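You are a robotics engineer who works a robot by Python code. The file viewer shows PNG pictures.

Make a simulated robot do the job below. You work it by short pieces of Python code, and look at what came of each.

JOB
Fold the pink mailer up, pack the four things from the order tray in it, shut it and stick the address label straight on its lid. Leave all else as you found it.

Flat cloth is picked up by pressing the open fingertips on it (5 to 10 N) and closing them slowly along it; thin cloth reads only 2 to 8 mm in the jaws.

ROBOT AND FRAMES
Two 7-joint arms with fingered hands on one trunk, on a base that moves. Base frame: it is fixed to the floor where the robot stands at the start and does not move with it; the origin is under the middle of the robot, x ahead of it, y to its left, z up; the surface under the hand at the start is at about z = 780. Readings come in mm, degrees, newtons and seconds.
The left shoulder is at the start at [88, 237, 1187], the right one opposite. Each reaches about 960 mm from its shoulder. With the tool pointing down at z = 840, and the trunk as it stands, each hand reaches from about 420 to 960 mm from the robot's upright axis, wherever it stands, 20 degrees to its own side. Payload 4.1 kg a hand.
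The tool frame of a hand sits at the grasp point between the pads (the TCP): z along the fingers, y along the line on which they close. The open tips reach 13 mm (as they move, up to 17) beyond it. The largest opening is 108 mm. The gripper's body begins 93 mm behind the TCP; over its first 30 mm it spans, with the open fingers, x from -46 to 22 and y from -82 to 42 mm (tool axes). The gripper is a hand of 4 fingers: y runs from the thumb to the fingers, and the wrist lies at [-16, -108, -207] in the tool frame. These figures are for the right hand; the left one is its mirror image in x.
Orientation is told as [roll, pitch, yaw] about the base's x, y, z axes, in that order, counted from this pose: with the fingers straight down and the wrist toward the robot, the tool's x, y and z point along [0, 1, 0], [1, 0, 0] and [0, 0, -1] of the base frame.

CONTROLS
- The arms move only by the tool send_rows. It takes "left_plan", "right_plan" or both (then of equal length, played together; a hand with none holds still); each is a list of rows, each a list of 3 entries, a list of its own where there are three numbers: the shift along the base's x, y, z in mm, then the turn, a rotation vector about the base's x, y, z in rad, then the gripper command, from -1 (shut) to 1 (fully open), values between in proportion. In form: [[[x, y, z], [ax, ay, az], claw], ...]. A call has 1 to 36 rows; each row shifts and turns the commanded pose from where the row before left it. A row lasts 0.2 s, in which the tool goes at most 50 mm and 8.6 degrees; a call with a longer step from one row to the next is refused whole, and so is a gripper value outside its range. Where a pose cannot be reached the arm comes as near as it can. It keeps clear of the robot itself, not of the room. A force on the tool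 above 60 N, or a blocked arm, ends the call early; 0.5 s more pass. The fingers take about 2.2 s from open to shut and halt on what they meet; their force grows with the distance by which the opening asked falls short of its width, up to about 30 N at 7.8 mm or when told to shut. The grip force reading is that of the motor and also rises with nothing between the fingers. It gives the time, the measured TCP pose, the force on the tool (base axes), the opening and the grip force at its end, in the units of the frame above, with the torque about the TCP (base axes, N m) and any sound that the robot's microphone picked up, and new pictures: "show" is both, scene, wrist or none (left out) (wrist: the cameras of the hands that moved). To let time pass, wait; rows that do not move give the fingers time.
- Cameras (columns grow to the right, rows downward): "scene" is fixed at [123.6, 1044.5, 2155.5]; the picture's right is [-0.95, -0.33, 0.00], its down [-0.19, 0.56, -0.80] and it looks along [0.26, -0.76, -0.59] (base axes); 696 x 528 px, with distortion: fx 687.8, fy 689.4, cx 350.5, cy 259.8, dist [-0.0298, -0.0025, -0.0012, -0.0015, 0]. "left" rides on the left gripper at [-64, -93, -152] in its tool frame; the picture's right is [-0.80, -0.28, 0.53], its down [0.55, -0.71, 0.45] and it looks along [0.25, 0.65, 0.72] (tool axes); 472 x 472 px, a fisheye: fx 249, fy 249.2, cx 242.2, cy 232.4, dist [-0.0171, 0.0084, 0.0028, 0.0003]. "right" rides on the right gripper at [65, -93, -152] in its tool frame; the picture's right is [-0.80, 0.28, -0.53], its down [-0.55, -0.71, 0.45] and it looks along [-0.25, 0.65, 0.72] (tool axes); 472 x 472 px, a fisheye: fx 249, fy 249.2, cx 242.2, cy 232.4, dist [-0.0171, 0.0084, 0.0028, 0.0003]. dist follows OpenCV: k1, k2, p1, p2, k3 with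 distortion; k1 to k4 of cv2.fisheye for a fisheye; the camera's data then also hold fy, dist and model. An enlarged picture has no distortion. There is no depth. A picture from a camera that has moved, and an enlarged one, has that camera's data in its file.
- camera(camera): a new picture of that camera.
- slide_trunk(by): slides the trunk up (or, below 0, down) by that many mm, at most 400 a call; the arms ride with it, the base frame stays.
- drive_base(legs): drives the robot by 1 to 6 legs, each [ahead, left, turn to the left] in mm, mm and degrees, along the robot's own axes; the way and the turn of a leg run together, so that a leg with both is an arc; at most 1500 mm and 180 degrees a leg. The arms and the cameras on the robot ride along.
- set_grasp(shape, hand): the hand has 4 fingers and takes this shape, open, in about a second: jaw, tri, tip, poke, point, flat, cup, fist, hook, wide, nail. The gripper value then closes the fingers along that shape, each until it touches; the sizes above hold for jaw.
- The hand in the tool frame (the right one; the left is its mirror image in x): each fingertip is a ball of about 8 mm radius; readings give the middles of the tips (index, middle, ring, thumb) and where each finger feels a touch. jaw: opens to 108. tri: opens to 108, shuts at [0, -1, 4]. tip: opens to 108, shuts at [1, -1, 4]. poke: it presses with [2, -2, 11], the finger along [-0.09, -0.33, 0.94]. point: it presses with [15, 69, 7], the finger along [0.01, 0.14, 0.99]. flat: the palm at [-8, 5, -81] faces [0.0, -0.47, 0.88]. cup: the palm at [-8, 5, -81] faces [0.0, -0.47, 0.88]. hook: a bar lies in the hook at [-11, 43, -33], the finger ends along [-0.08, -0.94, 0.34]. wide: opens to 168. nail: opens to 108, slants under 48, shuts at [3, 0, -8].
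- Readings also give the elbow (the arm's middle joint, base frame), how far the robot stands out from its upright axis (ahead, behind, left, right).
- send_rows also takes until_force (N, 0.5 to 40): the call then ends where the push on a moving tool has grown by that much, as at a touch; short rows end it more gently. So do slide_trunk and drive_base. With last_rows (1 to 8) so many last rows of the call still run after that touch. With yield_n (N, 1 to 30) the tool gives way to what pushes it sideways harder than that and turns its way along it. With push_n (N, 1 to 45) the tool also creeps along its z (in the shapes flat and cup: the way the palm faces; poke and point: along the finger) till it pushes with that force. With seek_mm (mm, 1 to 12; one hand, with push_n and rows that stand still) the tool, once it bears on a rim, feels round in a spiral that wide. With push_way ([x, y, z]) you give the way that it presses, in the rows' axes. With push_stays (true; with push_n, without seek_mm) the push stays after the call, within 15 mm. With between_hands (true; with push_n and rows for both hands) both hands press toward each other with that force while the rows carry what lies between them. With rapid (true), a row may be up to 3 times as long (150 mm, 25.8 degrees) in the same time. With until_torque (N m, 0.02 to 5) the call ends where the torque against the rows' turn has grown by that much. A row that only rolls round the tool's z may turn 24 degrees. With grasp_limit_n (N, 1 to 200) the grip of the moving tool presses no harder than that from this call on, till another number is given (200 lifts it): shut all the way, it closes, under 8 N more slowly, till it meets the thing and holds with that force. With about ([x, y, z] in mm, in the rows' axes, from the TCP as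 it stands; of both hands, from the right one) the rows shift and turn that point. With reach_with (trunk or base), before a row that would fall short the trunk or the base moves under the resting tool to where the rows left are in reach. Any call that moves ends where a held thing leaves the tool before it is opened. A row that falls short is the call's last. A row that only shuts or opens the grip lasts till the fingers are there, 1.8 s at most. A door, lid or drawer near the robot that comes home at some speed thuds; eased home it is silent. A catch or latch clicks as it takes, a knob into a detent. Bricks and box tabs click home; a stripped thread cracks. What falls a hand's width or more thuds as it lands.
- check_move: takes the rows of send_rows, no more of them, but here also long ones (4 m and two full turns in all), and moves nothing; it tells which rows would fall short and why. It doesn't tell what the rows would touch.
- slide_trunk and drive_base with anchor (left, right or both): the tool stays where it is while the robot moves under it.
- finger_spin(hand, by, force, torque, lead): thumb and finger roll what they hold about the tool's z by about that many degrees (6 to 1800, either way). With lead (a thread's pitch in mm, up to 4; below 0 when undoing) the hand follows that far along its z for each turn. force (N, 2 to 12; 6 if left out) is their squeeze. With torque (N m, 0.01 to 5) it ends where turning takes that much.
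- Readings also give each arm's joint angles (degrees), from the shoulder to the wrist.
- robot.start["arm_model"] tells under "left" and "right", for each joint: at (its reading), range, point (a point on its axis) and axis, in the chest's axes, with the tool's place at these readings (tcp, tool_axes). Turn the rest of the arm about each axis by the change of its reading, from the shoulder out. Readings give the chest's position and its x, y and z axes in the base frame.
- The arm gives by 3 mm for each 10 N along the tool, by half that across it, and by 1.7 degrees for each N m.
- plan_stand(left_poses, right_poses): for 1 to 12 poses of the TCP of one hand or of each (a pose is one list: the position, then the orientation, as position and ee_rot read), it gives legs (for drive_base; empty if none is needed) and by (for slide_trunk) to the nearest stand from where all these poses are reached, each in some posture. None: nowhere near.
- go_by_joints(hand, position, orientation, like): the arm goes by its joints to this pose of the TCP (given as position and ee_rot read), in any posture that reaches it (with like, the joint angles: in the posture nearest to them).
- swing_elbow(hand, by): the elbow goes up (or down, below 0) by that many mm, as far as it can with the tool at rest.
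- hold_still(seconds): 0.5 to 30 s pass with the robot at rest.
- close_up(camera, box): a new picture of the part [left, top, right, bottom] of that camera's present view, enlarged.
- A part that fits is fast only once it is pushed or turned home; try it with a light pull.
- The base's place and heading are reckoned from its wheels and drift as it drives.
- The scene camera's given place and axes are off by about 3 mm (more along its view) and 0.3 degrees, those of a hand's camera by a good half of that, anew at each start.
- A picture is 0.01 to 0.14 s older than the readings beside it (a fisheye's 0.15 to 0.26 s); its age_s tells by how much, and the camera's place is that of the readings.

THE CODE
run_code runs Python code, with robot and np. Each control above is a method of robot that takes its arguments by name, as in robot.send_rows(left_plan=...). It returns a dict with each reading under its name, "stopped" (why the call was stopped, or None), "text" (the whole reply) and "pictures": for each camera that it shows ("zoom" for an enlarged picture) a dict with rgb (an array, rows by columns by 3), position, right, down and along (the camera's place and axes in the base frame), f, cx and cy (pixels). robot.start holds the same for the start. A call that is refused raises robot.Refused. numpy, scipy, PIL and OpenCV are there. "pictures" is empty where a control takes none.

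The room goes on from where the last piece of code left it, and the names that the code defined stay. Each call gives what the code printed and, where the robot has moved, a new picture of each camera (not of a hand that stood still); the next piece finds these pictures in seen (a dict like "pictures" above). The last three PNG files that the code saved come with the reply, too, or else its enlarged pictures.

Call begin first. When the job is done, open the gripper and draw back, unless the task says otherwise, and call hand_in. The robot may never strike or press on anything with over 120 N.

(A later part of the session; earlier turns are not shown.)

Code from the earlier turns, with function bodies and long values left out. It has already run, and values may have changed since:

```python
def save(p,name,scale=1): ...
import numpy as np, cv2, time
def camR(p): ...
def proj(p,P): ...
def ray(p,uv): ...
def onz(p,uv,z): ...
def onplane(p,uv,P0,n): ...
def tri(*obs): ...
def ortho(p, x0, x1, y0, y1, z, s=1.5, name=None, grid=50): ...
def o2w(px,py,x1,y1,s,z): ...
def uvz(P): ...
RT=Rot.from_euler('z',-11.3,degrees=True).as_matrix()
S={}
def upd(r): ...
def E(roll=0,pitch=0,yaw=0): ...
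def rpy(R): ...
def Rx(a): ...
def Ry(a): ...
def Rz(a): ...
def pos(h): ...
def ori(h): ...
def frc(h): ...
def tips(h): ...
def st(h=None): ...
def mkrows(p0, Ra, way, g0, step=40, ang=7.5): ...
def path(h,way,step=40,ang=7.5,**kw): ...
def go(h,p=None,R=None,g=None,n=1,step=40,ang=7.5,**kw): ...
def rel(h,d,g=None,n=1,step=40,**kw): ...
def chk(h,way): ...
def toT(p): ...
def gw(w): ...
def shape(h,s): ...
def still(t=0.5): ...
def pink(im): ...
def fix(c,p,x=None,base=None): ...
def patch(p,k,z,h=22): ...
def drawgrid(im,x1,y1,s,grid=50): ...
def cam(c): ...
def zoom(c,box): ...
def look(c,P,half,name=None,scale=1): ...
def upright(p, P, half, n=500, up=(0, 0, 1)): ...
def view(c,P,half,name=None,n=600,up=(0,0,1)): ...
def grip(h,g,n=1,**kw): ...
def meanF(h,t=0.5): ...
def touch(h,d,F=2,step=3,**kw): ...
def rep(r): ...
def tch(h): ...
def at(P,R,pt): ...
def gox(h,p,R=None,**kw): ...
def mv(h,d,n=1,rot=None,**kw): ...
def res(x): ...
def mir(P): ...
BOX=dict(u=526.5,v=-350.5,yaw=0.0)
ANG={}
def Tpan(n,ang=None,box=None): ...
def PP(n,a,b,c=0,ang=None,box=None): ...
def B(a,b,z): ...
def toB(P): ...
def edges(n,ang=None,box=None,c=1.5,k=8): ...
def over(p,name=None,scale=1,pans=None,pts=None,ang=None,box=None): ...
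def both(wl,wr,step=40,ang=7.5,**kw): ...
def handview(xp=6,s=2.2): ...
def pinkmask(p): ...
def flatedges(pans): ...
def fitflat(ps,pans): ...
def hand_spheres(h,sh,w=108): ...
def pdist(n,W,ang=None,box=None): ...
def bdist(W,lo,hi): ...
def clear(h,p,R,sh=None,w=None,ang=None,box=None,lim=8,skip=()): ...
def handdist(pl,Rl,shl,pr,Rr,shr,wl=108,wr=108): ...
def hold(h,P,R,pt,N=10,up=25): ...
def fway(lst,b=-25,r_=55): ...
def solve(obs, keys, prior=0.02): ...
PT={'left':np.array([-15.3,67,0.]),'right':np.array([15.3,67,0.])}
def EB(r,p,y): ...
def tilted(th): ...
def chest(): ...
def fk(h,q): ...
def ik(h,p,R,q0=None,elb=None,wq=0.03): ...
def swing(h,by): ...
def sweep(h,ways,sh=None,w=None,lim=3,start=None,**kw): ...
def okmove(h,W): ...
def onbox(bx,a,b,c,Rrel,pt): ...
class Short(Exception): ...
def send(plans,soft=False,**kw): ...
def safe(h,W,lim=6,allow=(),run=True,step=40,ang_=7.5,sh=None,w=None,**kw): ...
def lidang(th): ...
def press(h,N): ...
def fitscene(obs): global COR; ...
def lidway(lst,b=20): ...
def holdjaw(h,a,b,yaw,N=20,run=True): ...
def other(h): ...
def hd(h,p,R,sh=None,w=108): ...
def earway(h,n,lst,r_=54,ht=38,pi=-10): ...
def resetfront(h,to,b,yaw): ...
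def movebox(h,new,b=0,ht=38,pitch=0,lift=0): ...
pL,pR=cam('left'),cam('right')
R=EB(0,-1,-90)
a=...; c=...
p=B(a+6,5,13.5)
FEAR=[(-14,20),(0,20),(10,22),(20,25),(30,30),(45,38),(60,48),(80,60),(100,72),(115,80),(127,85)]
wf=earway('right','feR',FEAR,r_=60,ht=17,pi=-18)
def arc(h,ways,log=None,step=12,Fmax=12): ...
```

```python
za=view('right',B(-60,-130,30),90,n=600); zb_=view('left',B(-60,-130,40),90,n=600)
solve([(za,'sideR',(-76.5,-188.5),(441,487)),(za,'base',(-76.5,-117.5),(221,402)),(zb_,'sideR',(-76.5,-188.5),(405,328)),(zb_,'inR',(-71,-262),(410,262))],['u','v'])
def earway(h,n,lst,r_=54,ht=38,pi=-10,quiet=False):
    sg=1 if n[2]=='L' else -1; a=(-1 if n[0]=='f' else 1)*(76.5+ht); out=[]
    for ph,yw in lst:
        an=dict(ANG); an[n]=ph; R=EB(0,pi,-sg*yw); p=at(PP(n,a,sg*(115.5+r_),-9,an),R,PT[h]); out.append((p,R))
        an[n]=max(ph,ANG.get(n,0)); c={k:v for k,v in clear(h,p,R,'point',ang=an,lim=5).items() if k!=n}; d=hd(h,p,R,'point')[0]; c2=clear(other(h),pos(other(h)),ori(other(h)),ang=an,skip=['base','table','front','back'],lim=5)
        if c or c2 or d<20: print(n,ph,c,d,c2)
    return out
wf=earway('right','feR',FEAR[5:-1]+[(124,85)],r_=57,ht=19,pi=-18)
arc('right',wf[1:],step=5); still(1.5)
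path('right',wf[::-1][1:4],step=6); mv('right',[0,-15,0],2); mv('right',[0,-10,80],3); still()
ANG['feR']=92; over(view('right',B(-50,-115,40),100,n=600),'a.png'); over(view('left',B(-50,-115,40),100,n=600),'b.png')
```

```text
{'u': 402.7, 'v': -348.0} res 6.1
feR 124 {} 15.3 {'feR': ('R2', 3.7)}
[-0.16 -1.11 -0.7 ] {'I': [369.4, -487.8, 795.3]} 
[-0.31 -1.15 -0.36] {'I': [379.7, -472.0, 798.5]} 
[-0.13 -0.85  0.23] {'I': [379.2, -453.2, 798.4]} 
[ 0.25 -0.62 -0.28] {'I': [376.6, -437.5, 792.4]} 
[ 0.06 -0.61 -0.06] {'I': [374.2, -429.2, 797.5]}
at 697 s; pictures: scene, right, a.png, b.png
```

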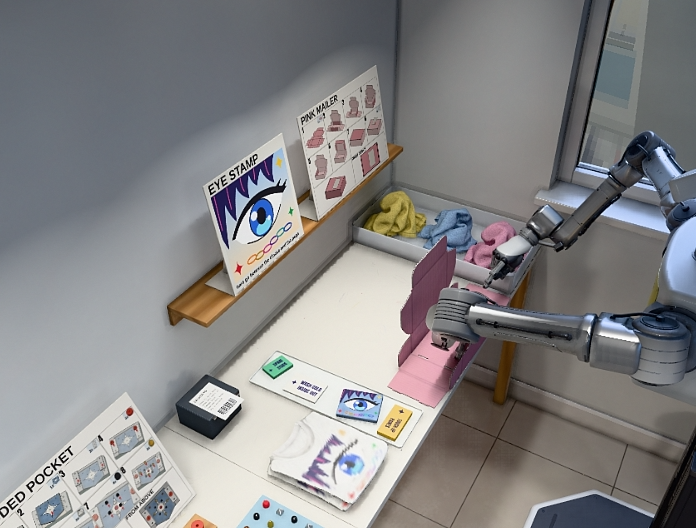

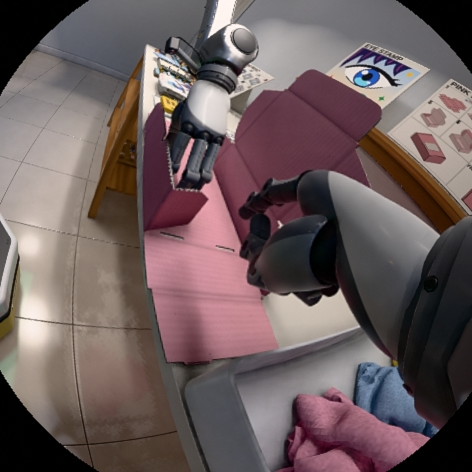

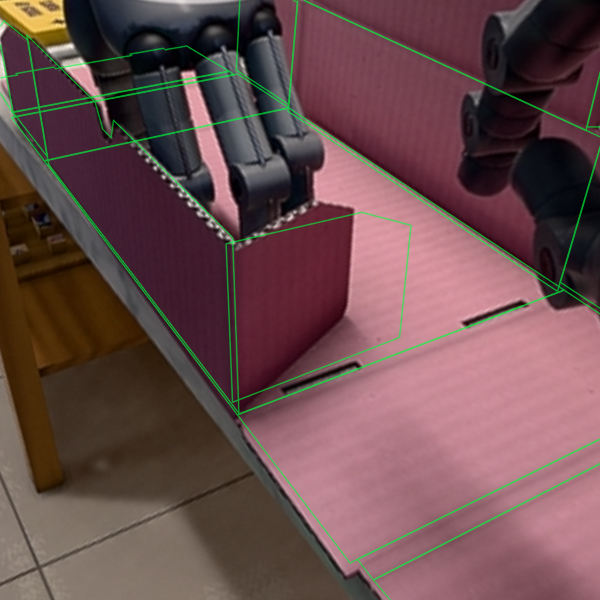

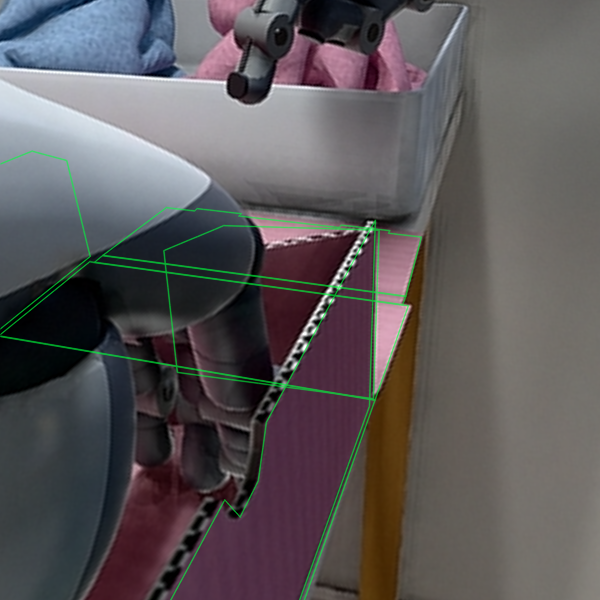

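```python
za=view('right',B(-50,-115,40),100,n=600)
solve([(za,'feR',(-130,-188),(351,208),0),(za,'feR',(-141,-166),(315,203),0)],['feR'])
def release(h,up=10):
    mv(h,[0,0,up],5)
release('left',12); mv('left',[15,5,0],3)
R=EB(0,-1,-78); safe('left',[(B(-8,35,24),R)],lim=0); touch('left',[0,0,-14],2.5,1.5); press('left',14)
R=EB(0,8,80); way=[(at(PP('feR',-76.5-52,-115.5-55,9,dict(ANG,feR=ph)),R,PT['right']),R) for ph in (ANG['feR']+12,ANG['feR'],100,90,80)]
print(hd('right',*way[0]),[clear('right',*w,ang=dict(ANG,feR=ph),lim=4) for w,ph in zip(way[1:],(ANG['feR'],100,90,80))])
wb=earway('right','beR',[(-14,95),(0,95),(12,93),(25,90),(40,86),(60,80),(80,70),(98,62)],r_=57,ht=19,pi=-8); print(okmove('right',wb))
```

```text
{'feR': 115.1} res 2.8
press 14.9 {'M': [414.7, -375.6, 783.1], 'T': [387.9, -248.4, 781.4]}
(46.8, 'I1', 'I2') [{'feR': ('Itip', 0.3)}, {'feR': ('Itip', 0.3)}, {'feR': ('Itip', 0.3)}, {'feR': ('Itip', 0.3)}]
beR -14 {'bin': ('T1', 4.1)} 146.2 {}
beR 0 {'bin': ('T1', 1.8)} 144.5 {}
beR 12 {'bin': ('T1', 1.2)} 140.7 {}
beR 25 {'bin': ('T1', 3.6)} 134.1 {}
(False, 'right hand would fall short: row 2, 3, 4 (row 2: joint 3 at its end (1 is at the shoulder); short by 37.0 mm and 7.0 degrees; another posture of the arm reaches the last pose; with reach_with the robot looks for a place from which the rows are in reach)')
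at 705 s; pictures: scene, left, 878_zoom.png
```

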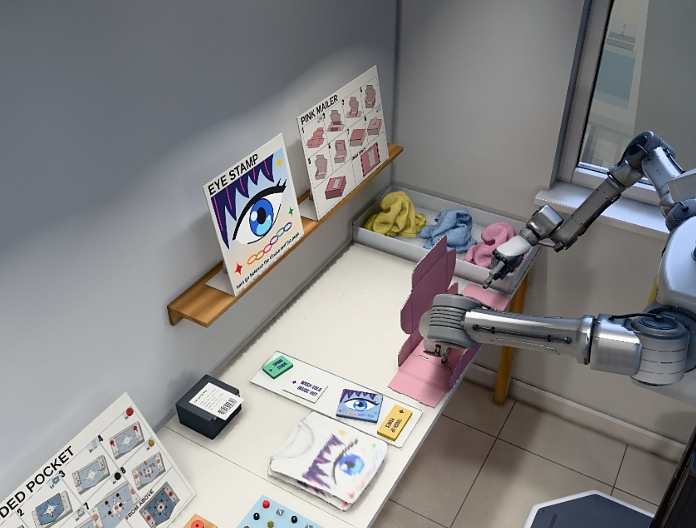

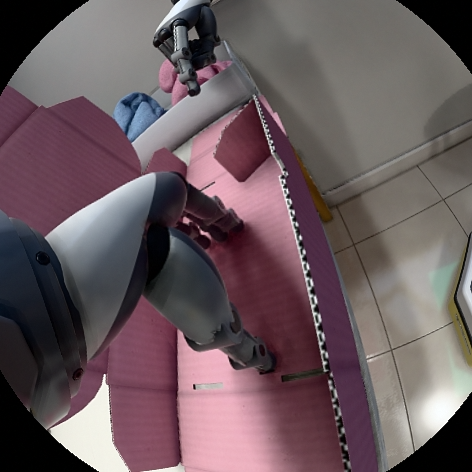

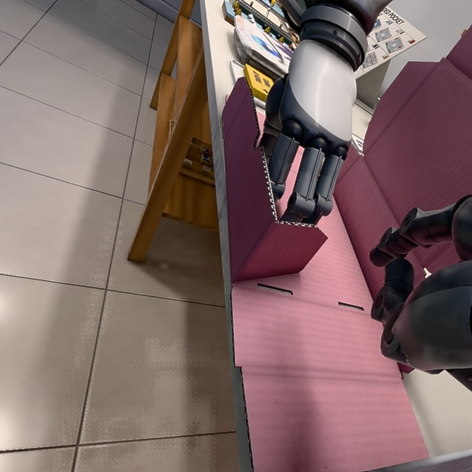

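```python
safe('right',[(way[0][0]+[0,0,50],R),way[0]],lim=3); path('right',way[1:],step=4); print(meanF('right'),tch('right')); path('right',[way[3]],step=8); mv('right',[0,0,50],2)
ANG['feR']=86; st('right')
wb=earway('right','beR',[(-12,85),(0,85),(12,85),(25,84),(40,82),(60,78),(80,70),(98,62)],r_=55,ht=24,pi=5)
W=[([400,-540,920],EB(0,5,80)),(wb[0][0]+[0,-25,110],wb[0][1]),(wb[0][0]+[0,-10,50],wb[0][1]),wb[0]]
print(okmove('right',W+wb),sweep('right',W,lim=8))
for e in (1300,1200,1100):
    q,er,P=ik('right',*wb[0],elb=e); print(q.round(),er,P[3].round())
over(view('left',B(-40,-115,40),100,n=500),'b.png')
```

```text
[ 0.21 -0.14  0.24] None
R p [ 383.8 -521.3  892.5] rpy [ 0.2  8.2 79. ] F [-0.  -0.5  0.5] w 0.0 gf 0.1 point elb [ 160. -722. 1335.] q [  86   67 -129   90  -22   30   86]
(True, 'every row is in reach') {'wR': ('I2', 1.0, 1)}
[  73.   43. -144.   39.   19.   59.   55.] 0.8225235064964224 [ 228. -629. 1206.]
[  70.   44. -135.   35.    9.   60.   59.] 0.15662241008215985 [ 221. -636. 1192.]
[ 58.  42. -86.  23. -39.  69.  70.] 0.06636588840227717 [ 202. -636. 1138.]
at 714 s; pictures: scene, right, b.png
```

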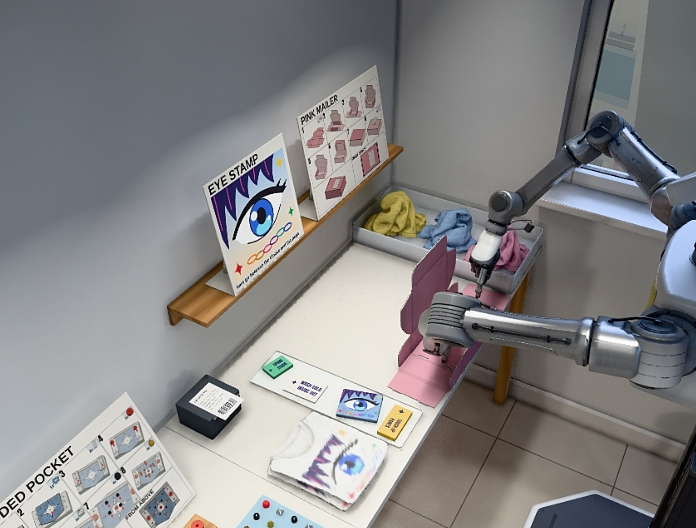

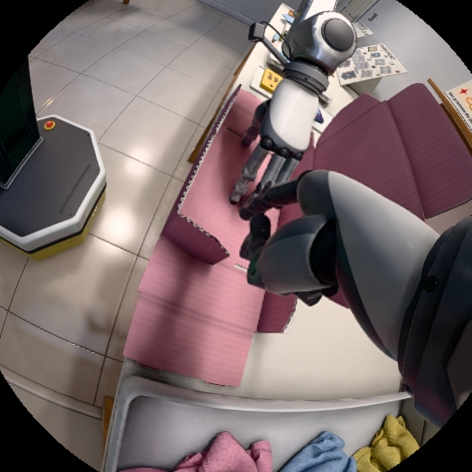

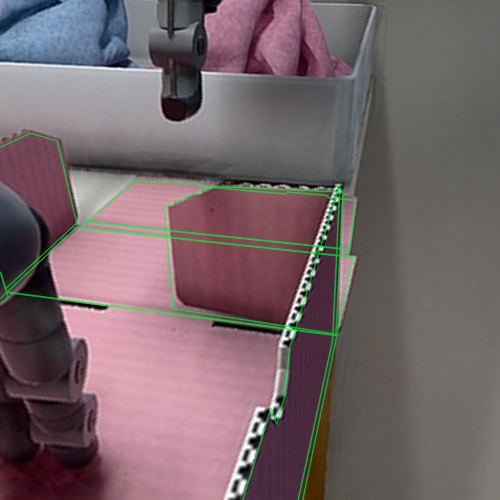

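```python
ANG['feR']=87
W=[([400,-590,900],EB(0,5,82)),(wb[0][0]+[0,-38,100],wb[0][1]),(wb[0][0]+[0,-10,45],wb[0][1]),wb[0]]
safe('right',W,lim=7,step=25); gox('right',*wb[0])
arc('right',wb[1:],step=5,Fmax=4); still(1.5)
path('right',[wb[-2],wb[-3]],step=6); safe('right',[(pos('right')+[-20,-20,30],None),(pos('right')+[-40,-40,90],None)],lim=3,allow=['beR']); still()
ANG['beR']=87; over(view('right',B(0,-115,40),110,n=600),'a.png'); over(view('left',B(0,-115,40),110,n=600),'b.png')
```

```text
[ 0.33 -0.26 -0.36] None 
[ 0.57 -0.02 -0.59] {'I': [469.0, -519.5, 831.5]} 
[ 0.63 -0.95 -0.52] {'I': [456.7, -516.8, 825.7]} 
[ 0.6  -0.82 -0.24] {'I': [445.1, -504.5, 812.9]} 
[ 0.61 -0.89 -0.06] {'I': [433.7, -491.3, 811.9]} 
[ 0.25 -0.92 -0.09] {'I': [423.5, -474.3, 811.7]} 
[ 0.23 -0.86  0.01] {'I': [423.6, -454.8, 811.5]}
at 742 s; pictures: scene, right, a.png, b.png
```

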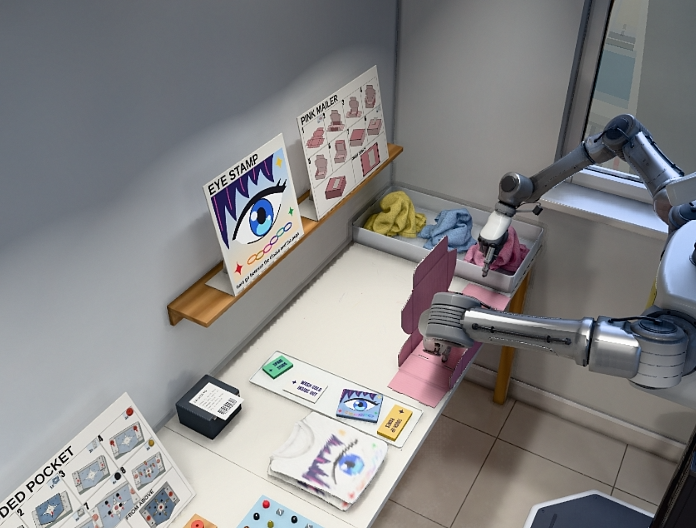

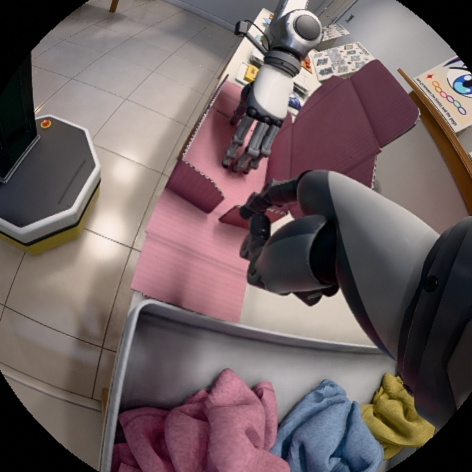

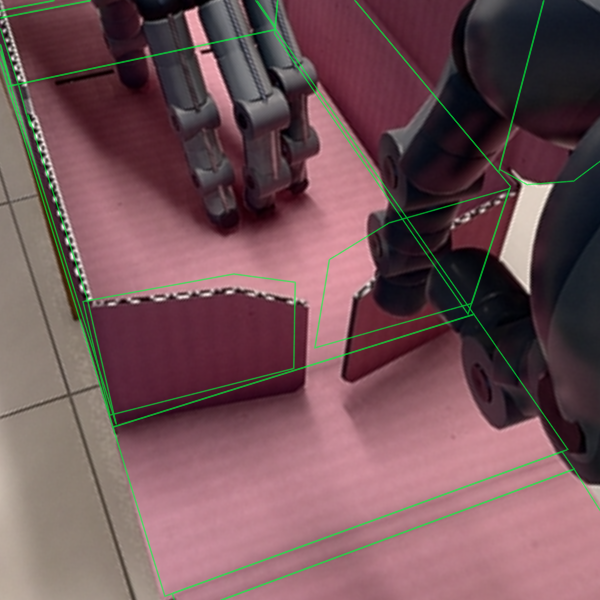

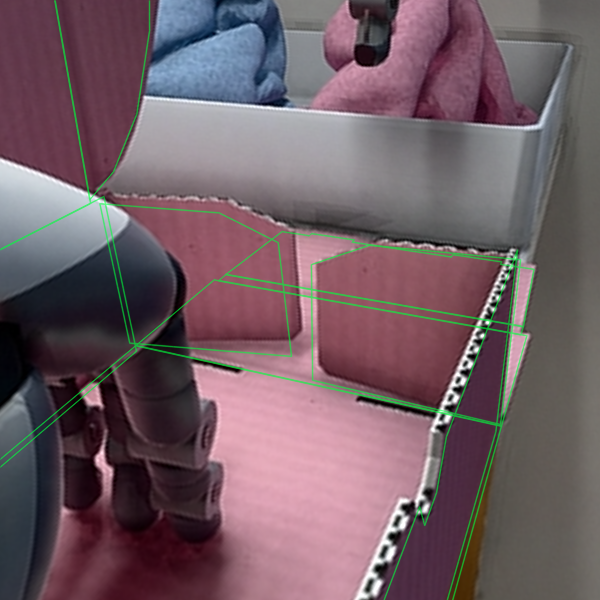

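```python
za=view('right',B(0,-115,40),110,n=600); zb_=view('left',B(0,-115,40),110,n=600)
solve([(za,'feR',(-130,-188),(307,303),0),(za,'beR',(128,-188),(355,296),0),(zb_,'feR',(-130,-188),(315,264),0),(zb_,'beR',(128,-188),(297,232),0),(zb_,'sideR',(-76.5,-188.5),(529,334)),(za,'base',(-76.5,-117.5),(117,432)),(za,'sideR',(76.5,-188.5),(573,453))],['feR','beR','u','v','back'])
def pushear(h,n,to,frm=None,yaw=75,ht=26,pi=-8):
    f0=(ANG[n] if frm is None else frm)-14
    w=earway(h,n,[(f0,yaw),((f0+to)/2,yaw),(to,yaw)],r_=55,ht=ht,pi=pi)
    safe(h,[(w[0][0]+[0,0,75],w[0][1]),w[0]],lim=3,step=25); gox(h,*w[0]); path(h,w[1:],step=5); print(meanF(h,2),tch(h)); path(h,[w[1],w[0]],step=8); mv(h,[0,0,75],3)
pushear('right','beR',109,yaw=62); pushear('right','feR',104,yaw=75); still()
ANG.update(beR=88,feR=88); over(view('right',B(0,-115,40),110,n=600),'a.png'); over(view('left',B(0,-115,40),110,n=600),'b.png')
```

```text
{'feR': 83.7, 'beR': 75.7, 'u': 403.3, 'v': -350.6, 'back': 85.8} res 3.1
[-0.28 -0.63 -0.06] {'I': [428.1, -448.4, 812.4]}
[ 0.23 -0.14 -0.03] {'I': [375.7, -454.5, 804.1]}
at 767 s; pictures: scene, right, a.png, b.png
```

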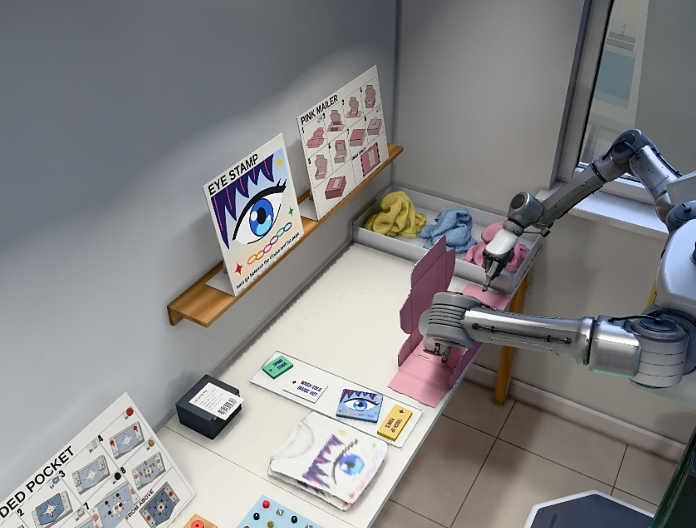

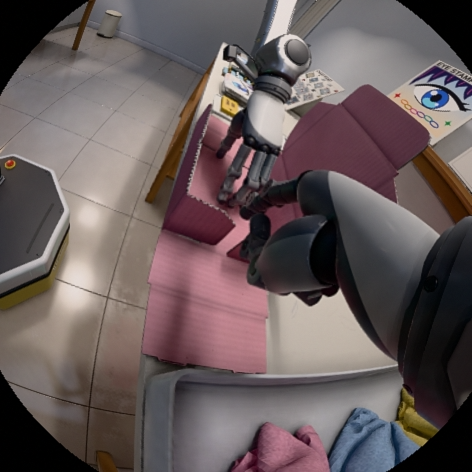

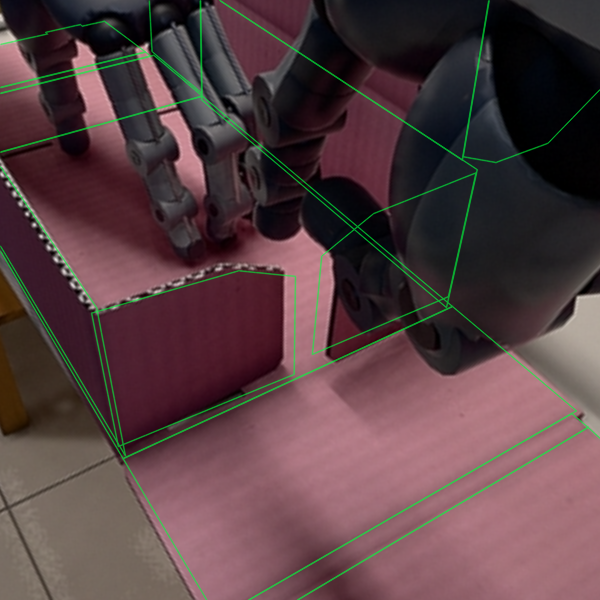

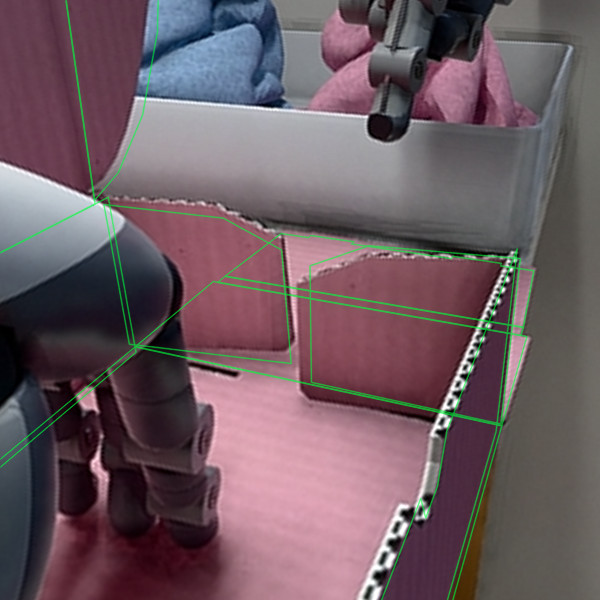

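```python
ANG.update(feR=94,beR=87,back=84); BOX['v']=-349.5
mv('right',[-20,-40,50],2); shape('right','jaw')
release('left',10); mv('left',[0,0,110],4); safe('left',[([330,-90,930],E(0,0,-50))],lim=8); shape('left','point'); still()
pL,pR=cam('left'),cam('right'); fitflat([pL,pR],['inL','inR'])
holdjaw('right',-8,-25,78,15)
wf=earway('left','feL',[(-14,20),(0,20),(10,22),(20,25),(30,30),(45,38),(60,48),(80,60),(95,70),(106,75)],r_=57,ht=18,pi=-18)
wb=earway('left','beL',[(-12,85),(0,85),(12,85),(25,84),(40,82),(60,78),(80,70),(98,62),(109,60)],r_=55,ht=22,pi=0)
print(okmove('left',wf),okmove('left',wb)); st(); over(pL,'a.png',1.6)
```

```text
fit {'u': 402.5, 'v': -351.8, 'yaw': -1.9} 79 0.75
press 13.0 {'M': [422.3, -318.3, 784.1], 'T': [385.6, -444.0, 783.4]}
(True, 'every row is in reach') (True, 'every row is in reach')
L p [327.9 -87.7 930.1] rpy [  0.    0.1 -50.1] F [0.5 0.5 0.4] w 0.1 gf 0.1 point elb [ 199.  238. 1372.] q [  94   58 -134  121   -6  -20  105]
R p [ 396.2 -378.8  794.5] rpy [-0.5 -1.8 76.2] F [-1.4 -2.4 14.4] w 102.0 gf 0.0 jaw elb [ 200. -676. 1216.] q [  67   51 -113   83  -16   17   80]
at 786 s; pictures: scene, right, left, a.png
```

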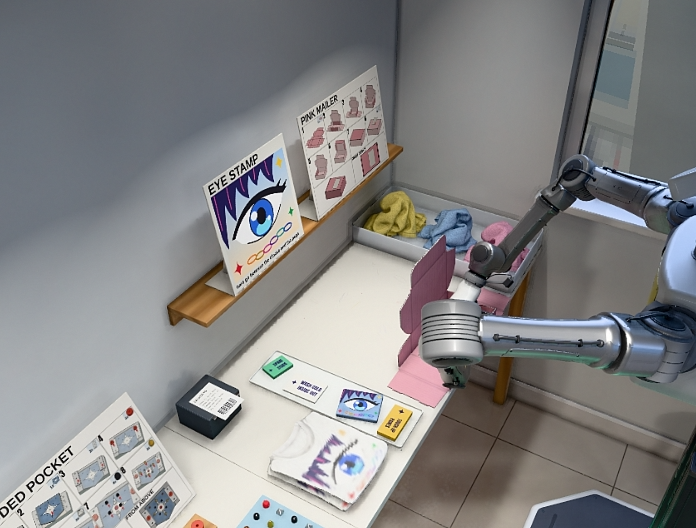

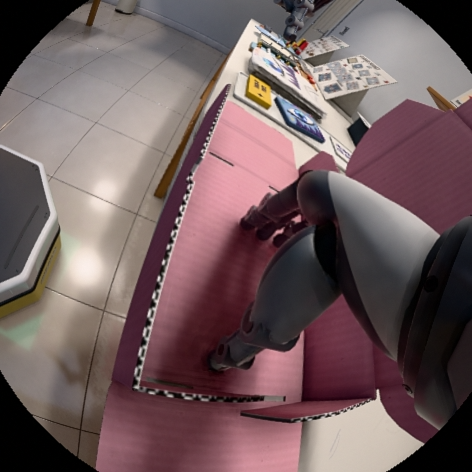

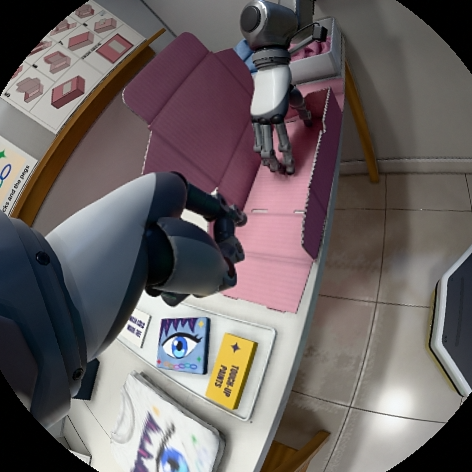

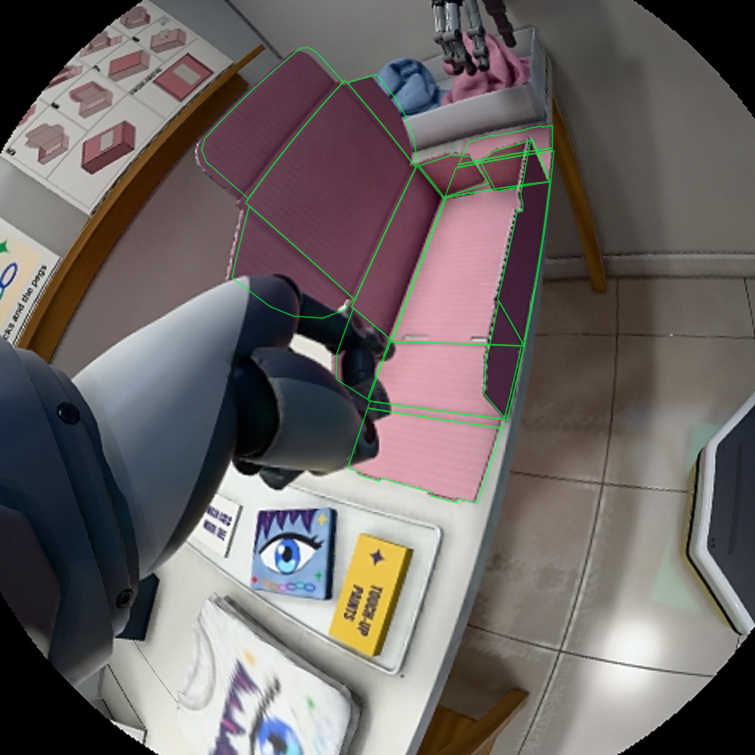

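```python
safe('left',[(wf[0][0]+[-8,0,100],wf[0][1]),(wf[0][0]+[-5,0,0],wf[0][1])],lim=5,step=25); gox('left',*wf[0])
arc('left',wf[1:],step=5,Fmax=3.2); still(1.5)
path('left',wf[::-1][1:4],step=6); mv('left',[0,15,0],2); mv('left',[0,10,80],3); ANG['feL']=88
W=[([400,-70,900],EB(0,0,-82)),(wb[0][0]+[0,38,100],wb[0][1]),(wb[0][0]+[0,10,45],wb[0][1]),wb[0]]
safe('left',W,lim=7,step=25); gox('left',*wb[0])
arc('left',wb[1:],step=5,Fmax=3.2); still(1.5)
path('left',wb[::-1][1:4],step=6); safe('left',[(pos('left')+[-20,20,30],None),(pos('left')+[-60,40,90],None)],lim=3,allow=['beL']); still()
ANG['beL']=87; za=view('left',B(0,115,40),110,n=600); zb_=view('right',B(0,115,40),110,n=600); over(za,'a.png'); over(zb_,'b.png')
```

```text
[-0.13 -0.05 -0.15] None 
[-0.3   0.35 -0.35] {'I': [344.0, -177.6, 801.2]} 
[-0.89 -0.15  0.6 ] {'I': [353.6, -177.8, 797.8]} 
[-1.17  0.45 -0.34] {'I': [362.5, -181.3, 793.2]} 
[-0.33  0.59 -0.27] {'I': [368.8, -200.6, 795.6]} 
[0.02 1.06 0.17] {'I': [378.0, -208.6, 797.0]} 
[-0.26  0.22  0.27] {'I': [385.4, -227.7, 793.9]} 
[-0.35  0.98 -0.35] {'I': [387.1, -240.4, 793.8]} 
[0.21 0.35 0.15] {'I': [383.2, -255.2, 794.2]} 
[ 0.17  0.73 -0.05] {'I': [488.1, -177.4, 836.4]} 
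[0.95 0.09 0.01] {'I': [476.8, -182.1, 829.3]} 
[ 1.08  0.32 -0.38] {'I': [464.0, -186.2, 821.9]} 
[0.87 0.5  0.01] {'I': [454.5, -195.2, 809.9]} 
[0.18 0.62 0.35] {'I': [438.9, -208.8, 810.5]} 
[ 0.04  0.97 -0.22] {'I': [432.1, -229.6, 810.7]} 
[ 0.4   0.75 -0.28] {'I': [427.9, -243.7, 814.1]} 
[ 0.46  0.37 -0.18] {'I': [430.0, -253.1, 810.6]}
at 845 s; pictures: scene, left, a.png, b.png
```

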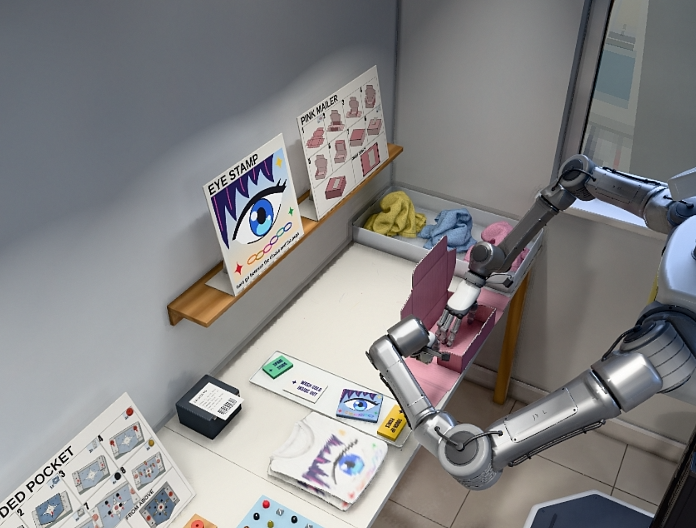

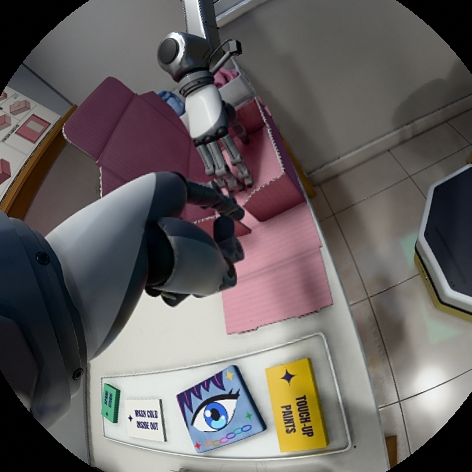

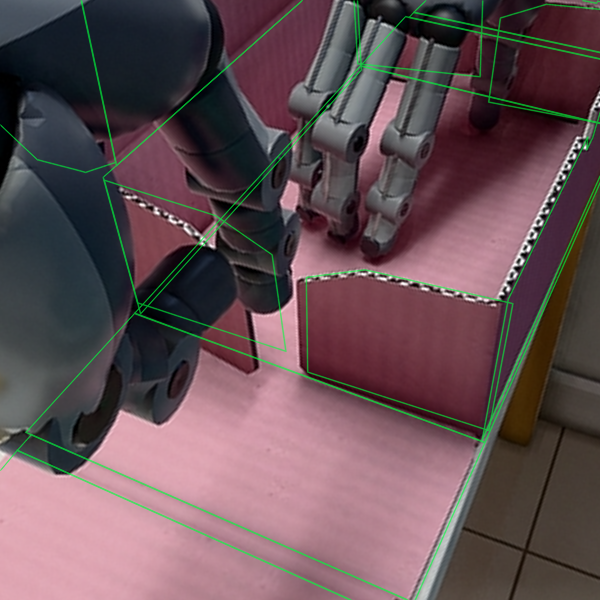

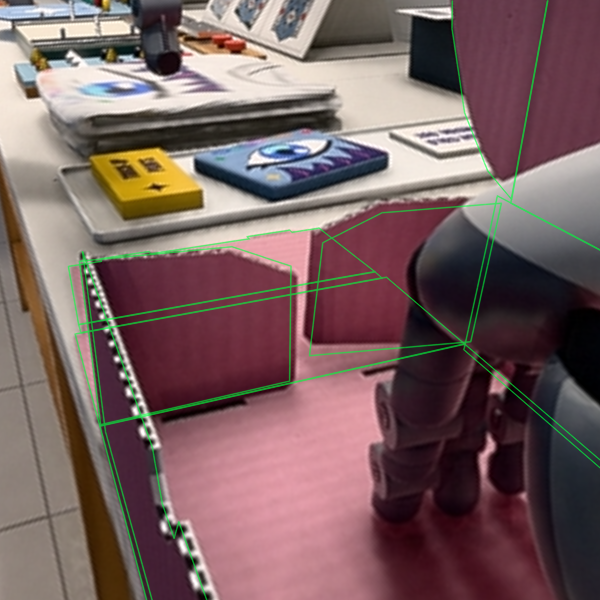

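```python
ANG['beL']=77; ANG['feL']=87
pushear('left','beL',120,yaw=60); mv('left',[-50,30,15],2); still()
ANG['beL']=88; za=view('left',B(0,115,40),110,n=600); zb_=view('right',B(0,115,40),110,n=600); over(za,'a.png'); over(zb_,'b.png')
```

```text
[-0.14  0.75 -0.07] {'I': [439.3, -263.5, 811.6]}
at 861 s; pictures: scene, left, a.png, b.png
```

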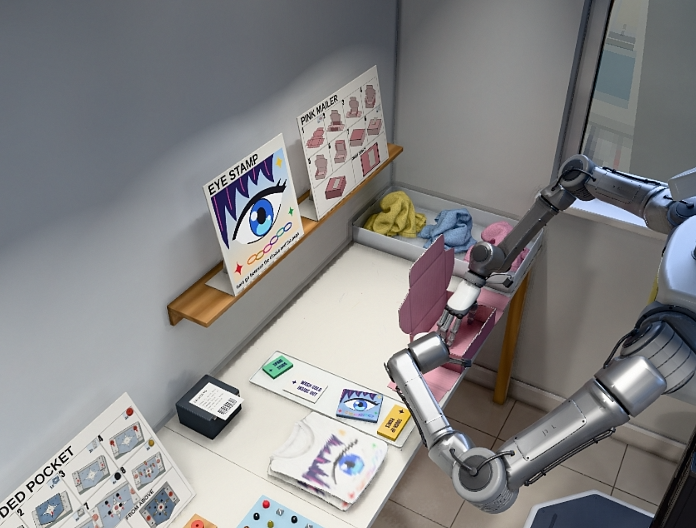

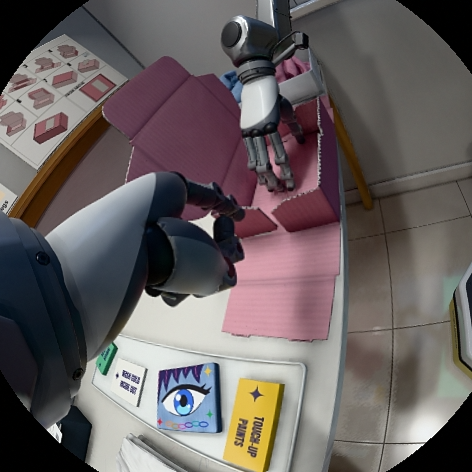

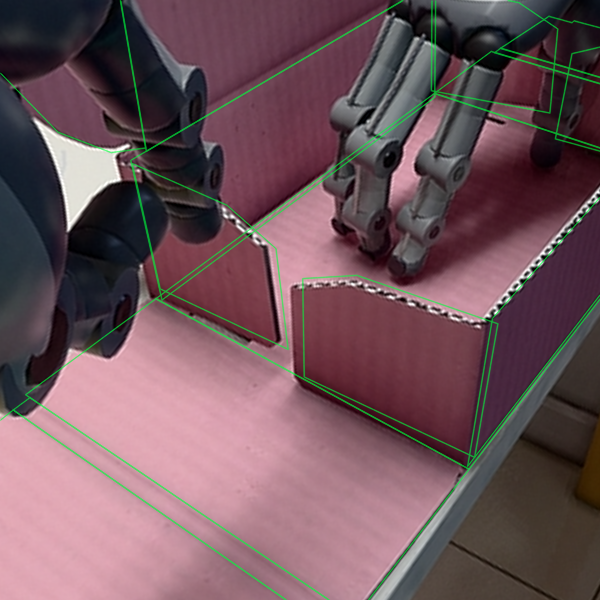

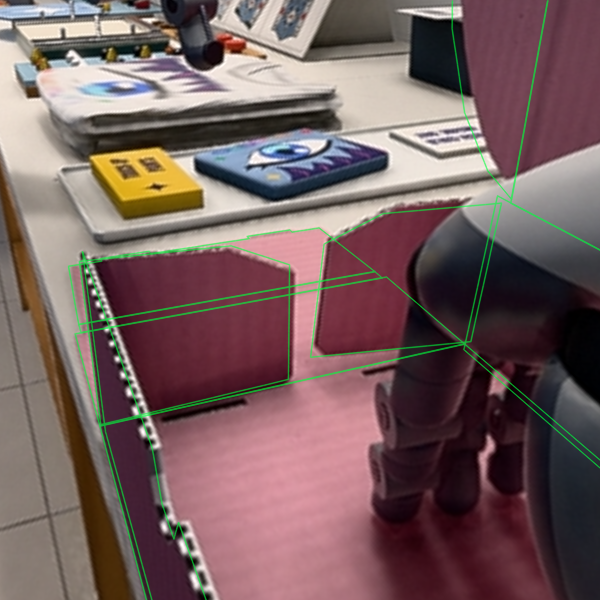

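```python
ANG.update(beL=88,back=82.5); BOX['u']+=1
release('right',10); mv('right',[0,0,110],4)
safe('right',[(B(-76,-10,135),EB(0,0,0))],lim=8)
movebox('right',dict(u=380,v=-348,yaw=0),b=0)
safe('right',[([300,-520,930],EB(0,0,30))]); grip('right',1); still()
pL,pR=cam('left'),cam('right'); fitflat([pL,pR],['inL','inR']); over(pL,'a.png',1.6); over(pR,'b.png',1.6); st()
```

```text
pinch 0.0 12.3 [ 0.36 -0.05  0.13] {'I': [326.8, -340.0, 820.3], 'M': [325.1, -359.1, 819.7], 'R': [323.5, -376.6, 823.3], 'T': [324.1, -349.7, 819.6]}
[-0.1   0.46  0.3 ]
fit {'u': 375.0, 'v': -352.0, 'yaw': -5.1} 74 0.77
L p [ 376.5 -109.3  890.4] rpy [ -0.2  -7.6 -61.9] F [ 0.8 -0.6 -0.2] w 0.0 gf 0.1 point elb [  95.  256. 1061.] q [  33   45  -39   95 -106   53  152]
R p [ 295.7 -521.7  930.8] rpy [ 0.  -0.1 30.1] F [-0.1 -0.5  0.1] w 103.1 gf 0.1 jaw elb [  52. -794. 1359.] q [  82   87 -129  129   -2  -23   93]
at 889 s; pictures: scene, right, a.png, b.png
```

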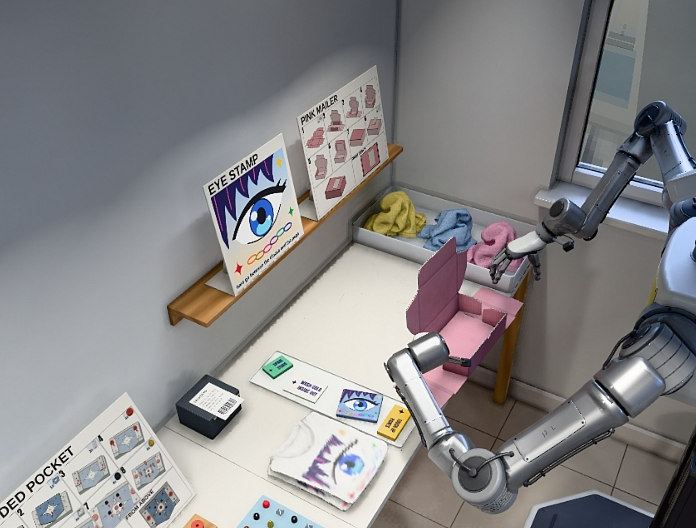

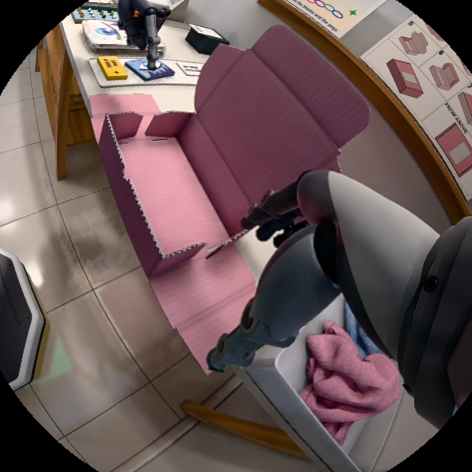

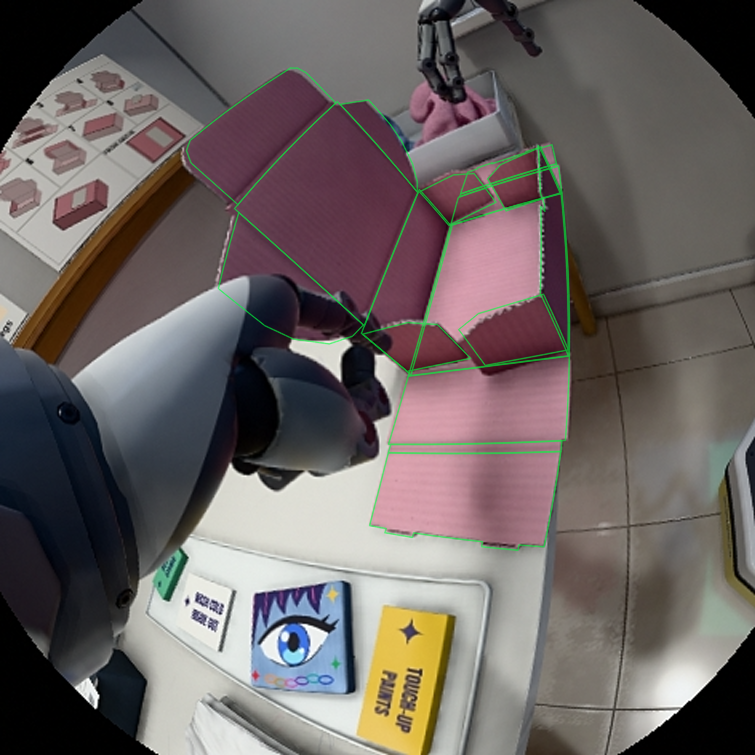

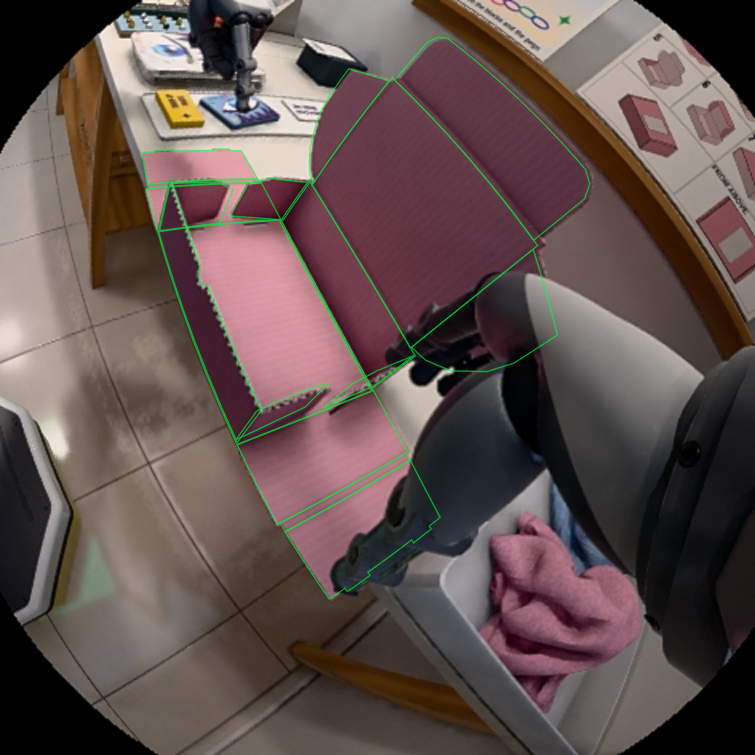

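```python
shape('right','point')
mv('left',[0,0,60],2); shape('left','jaw'); st('left')
def sideway(h,s_,lst,a=-57,r_=56):
    sg=1 if s_=='L' else -1; n='side'+s_; out=[]
    for th,pi,yw in lst:
        an=dict(ANG); an[n]=th; R=EB(0,pi,-sg*yw); p=at(PP(n,a,sg*(117.5+r_),-9,an),R,PT[h]); out.append((p,R))
        an[n]=max(th,ANG.get(n,0)); print(th,clear(h,p,R,'point',ang=an,lim=7),ik(h,p,R)[0].round())
    return out
SW=[(-14,-66,8),(0,-66,8),(12,-63,12),(25,-58,18),(40,-50,26),(55,-42,34),(70,-34,42),(82,-28,50),(90,-25,55)]
ws=sideway('right','R',SW)
W=[([230,-540,850],EB(0,-25,15)),(ws[0][0]+[-55,0,50],EB(0,-55,8)),(ws[0][0]+[-45,0,0],ws[0][1]),ws[0]]
print(okmove('right',W+ws),sweep('right',W,lim=8)); holdjaw('left',0,-20,-80,run=False)
```

```text
L p [ 374.9 -109.8  949.1] rpy [ -0.2  -7.5 -62. ] F [ 0.3 -0.4 -0.5] w 99.3 gf 0.0 jaw elb [ 107.  266. 1087.] q [  37   47  -37  100 -104   58  158]
-14 {'sideR': ('I2', 3.8)} [  31.   38. -127.   60.  -58. -107.  169.]
0 {'sideR': ('I2', -8.9), 'brR': ('I2', 1.7)} [  33.   40. -129.   64.  -58. -108.  168.]
12 {'sideR': ('I2', -9.1), 'brR': ('I2', -1.6), 'inR': ('I2', 5.9)} [  35.   45. -129.   69.  -63. -105.  167.]
25 {'sideR': ('I2', -7.9), 'brR': ('I2', -5.5), 'inR': ('I2', 0.9)} [  38.   50. -130.   76.  -69.  -98.  167.]
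40 {'sideR': ('I2', -5.5), 'brR': ('I2', -5.6), 'inR': ('I2', -3.7)} [  45.   57. -132.   83.  -76.  -87.  167.]
55 {'sideR': ('I2', -2.6), 'brR': ('I2', -2.6), 'inR': ('I2', -1.4)} [  50.   64. -132.   89.  -84.  -73.  169.]
70 {'sideR': ('Itip', 0.3), 'brR': ('I2', 0.6), 'inR': ('I2', 2.4)} [  57.   69. -132.   94.  -90.  -58.  169.]
82 {'sideR': ('Itip', 0.3), 'brR': ('I3', 2.9), 'inR': ('I2', 4.9)} [ -5.  65. -42. 104.  -2.  12.  44.]
90 {'feR': ('Itip', 3.6), 'sideR': ('Itip', 0.3), 'brR': ('I3', 4.2), 'inR': ('I2', 6.7)} [  3.  71. -52. 105.   2.  13.  44.]
(True, 'every row is in reach') {'sideR': ('I2', 3.8, 3)}
at 893 s; pictures: scene, left
```

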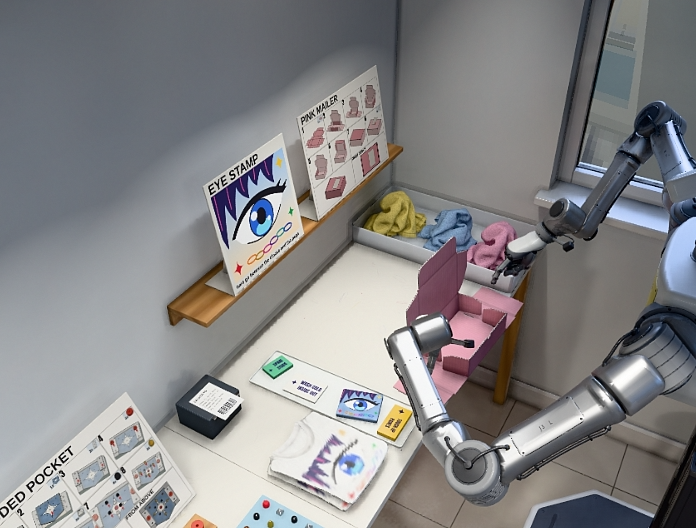

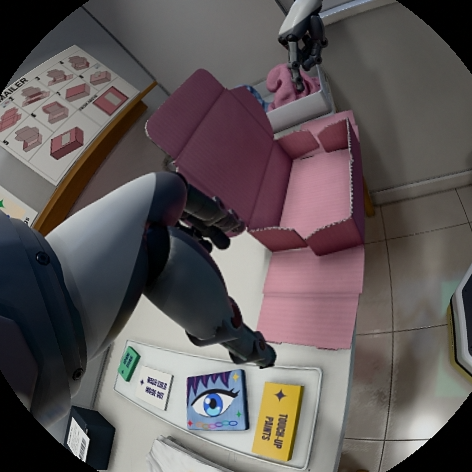

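```python
SW=[(-16,-80,10),(0,-80,10),(12,-76,20),(25,-68,30),(40,-56,38),(55,-44,44),(70,-34,48),(80,-28,52),(88,-25,55)]
ws=sideway('right','R',SW)
W=[([230,-540,850],EB(0,-25,15)),(ws[0][0]+[-55,0,60],EB(0,-60,10)),(ws[0][0]+[-45,0,0],ws[0][1]),ws[0]]
print(okmove('right',W+ws),sweep('right',W,lim=8))
holdjaw('left',5,10,-80,20)
safe('right',W,lim=5,step=30); gox('right',*ws[0])
arc('right',ws[1:7],step=6,Fmax=7,log=lambda:RT.T@S['left_mean force']); st()
ANG['sideR']=70; over(view('left',B(0,-130,60),130,n=600),'b.png'); over(cam('right'),'a.png',1.6)
```

```text
-16 {} [ 16.  34. -90.  42. -90. -99. 169.]
0 {'sideR': ('I2', -4.9), 'brR': ('I2', 2.2)} [  17.   36.  -91.   45.  -89. -100.  169.]
12 {'sideR': ('I2', -4.5), 'brR': ('I2', -1.4), 'inR': ('I2', 5.1)} [  22.   43. -100.   54.  -90.  -97.  169.]
25 {'sideR': ('I2', -3.8), 'brR': ('I2', -3.0), 'inR': ('I2', 0.7)} [  29.   51. -111.   64.  -90.  -92.  169.]
40 {'sideR': ('I2', -2.8), 'brR': ('I2', -2.7), 'inR': ('I2', -0.8)} [  40.   58. -123.   75.  -90.  -84.  169.]
55 {'sideR': ('I2', -1.1), 'brR': ('I2', -1.1), 'inR': ('I2', 0.6)} [  53.   63. -134.   85.  -90.  -73.  169.]
70 {'sideR': ('Itip', 0.3), 'brR': ('I3', 1.0), 'inR': ('I2', 3.0)} [  63.   66. -140.   93.  -90.  -62.  169.]
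80 {'sideR': ('Itip', 0.3), 'brR': ('I3', 2.5), 'inR': ('I2', 4.4)} [ -3.  67. -45. 103.   2.  14.  41.]
88 {'feR': ('Itip', 5.5), 'sideR': ('Itip', 0.3), 'brR': ('I3', 3.8), 'inR': ('I2', 6.1)} [  3.  71. -52. 105.   2.  13.  43.]
(True, 'every row is in reach') {}
press 18.5 {'M': [395.7, -406.3, 782.9], 'T': [380.8, -276.4, 784.3]}
[ 0.05  0.08 -0.45] {'I': [283.2, -521.9, 780.5]} [-0.03  2.94 19.59]
[ 0.01  0.03 -2.29] {'I': [287.1, -523.7, 792.4]} [-0.26  3.21 19.99]
[ 0.51 -0.96 -2.1 ] {'I': [301.2, -513.5, 804.3]} [-0.52  4.16 19.98]
[ 0.04 -0.89 -2.39] {'I': [302.7, -510.0, 819.5]} [-0.56  3.8  20.07]
[ 0.5  -1.62 -1.65] {'I': [302.5, -497.4, 830.1]} [-0.19  3.74 19.79]
[-0.43 -1.42 -1.73] {'I': [308.4, -483.6, 827.3]} [-0.55  4.68 19.73]
L p [ 381.4 -343.8  793.8] rpy [  0.4  -1.9 -84.8] F [-0.4  4.  21.1] w 103.4 gf 0.1 jaw elb [ 179.   32. 1033.] q [  48   12  -53   59 -106   53  130]
R p [ 276.7 -541.1  792.4] rpy [  0.  -34.3  42.9] F [ 0.5 -1.4 -1.8] w 103.6 gf 0.3 point elb [-157. -767. 1052.] q [-10  57 -34  98  -7  20  44]
at 920 s; pictures: scene, right, left, b.png, a.png
```

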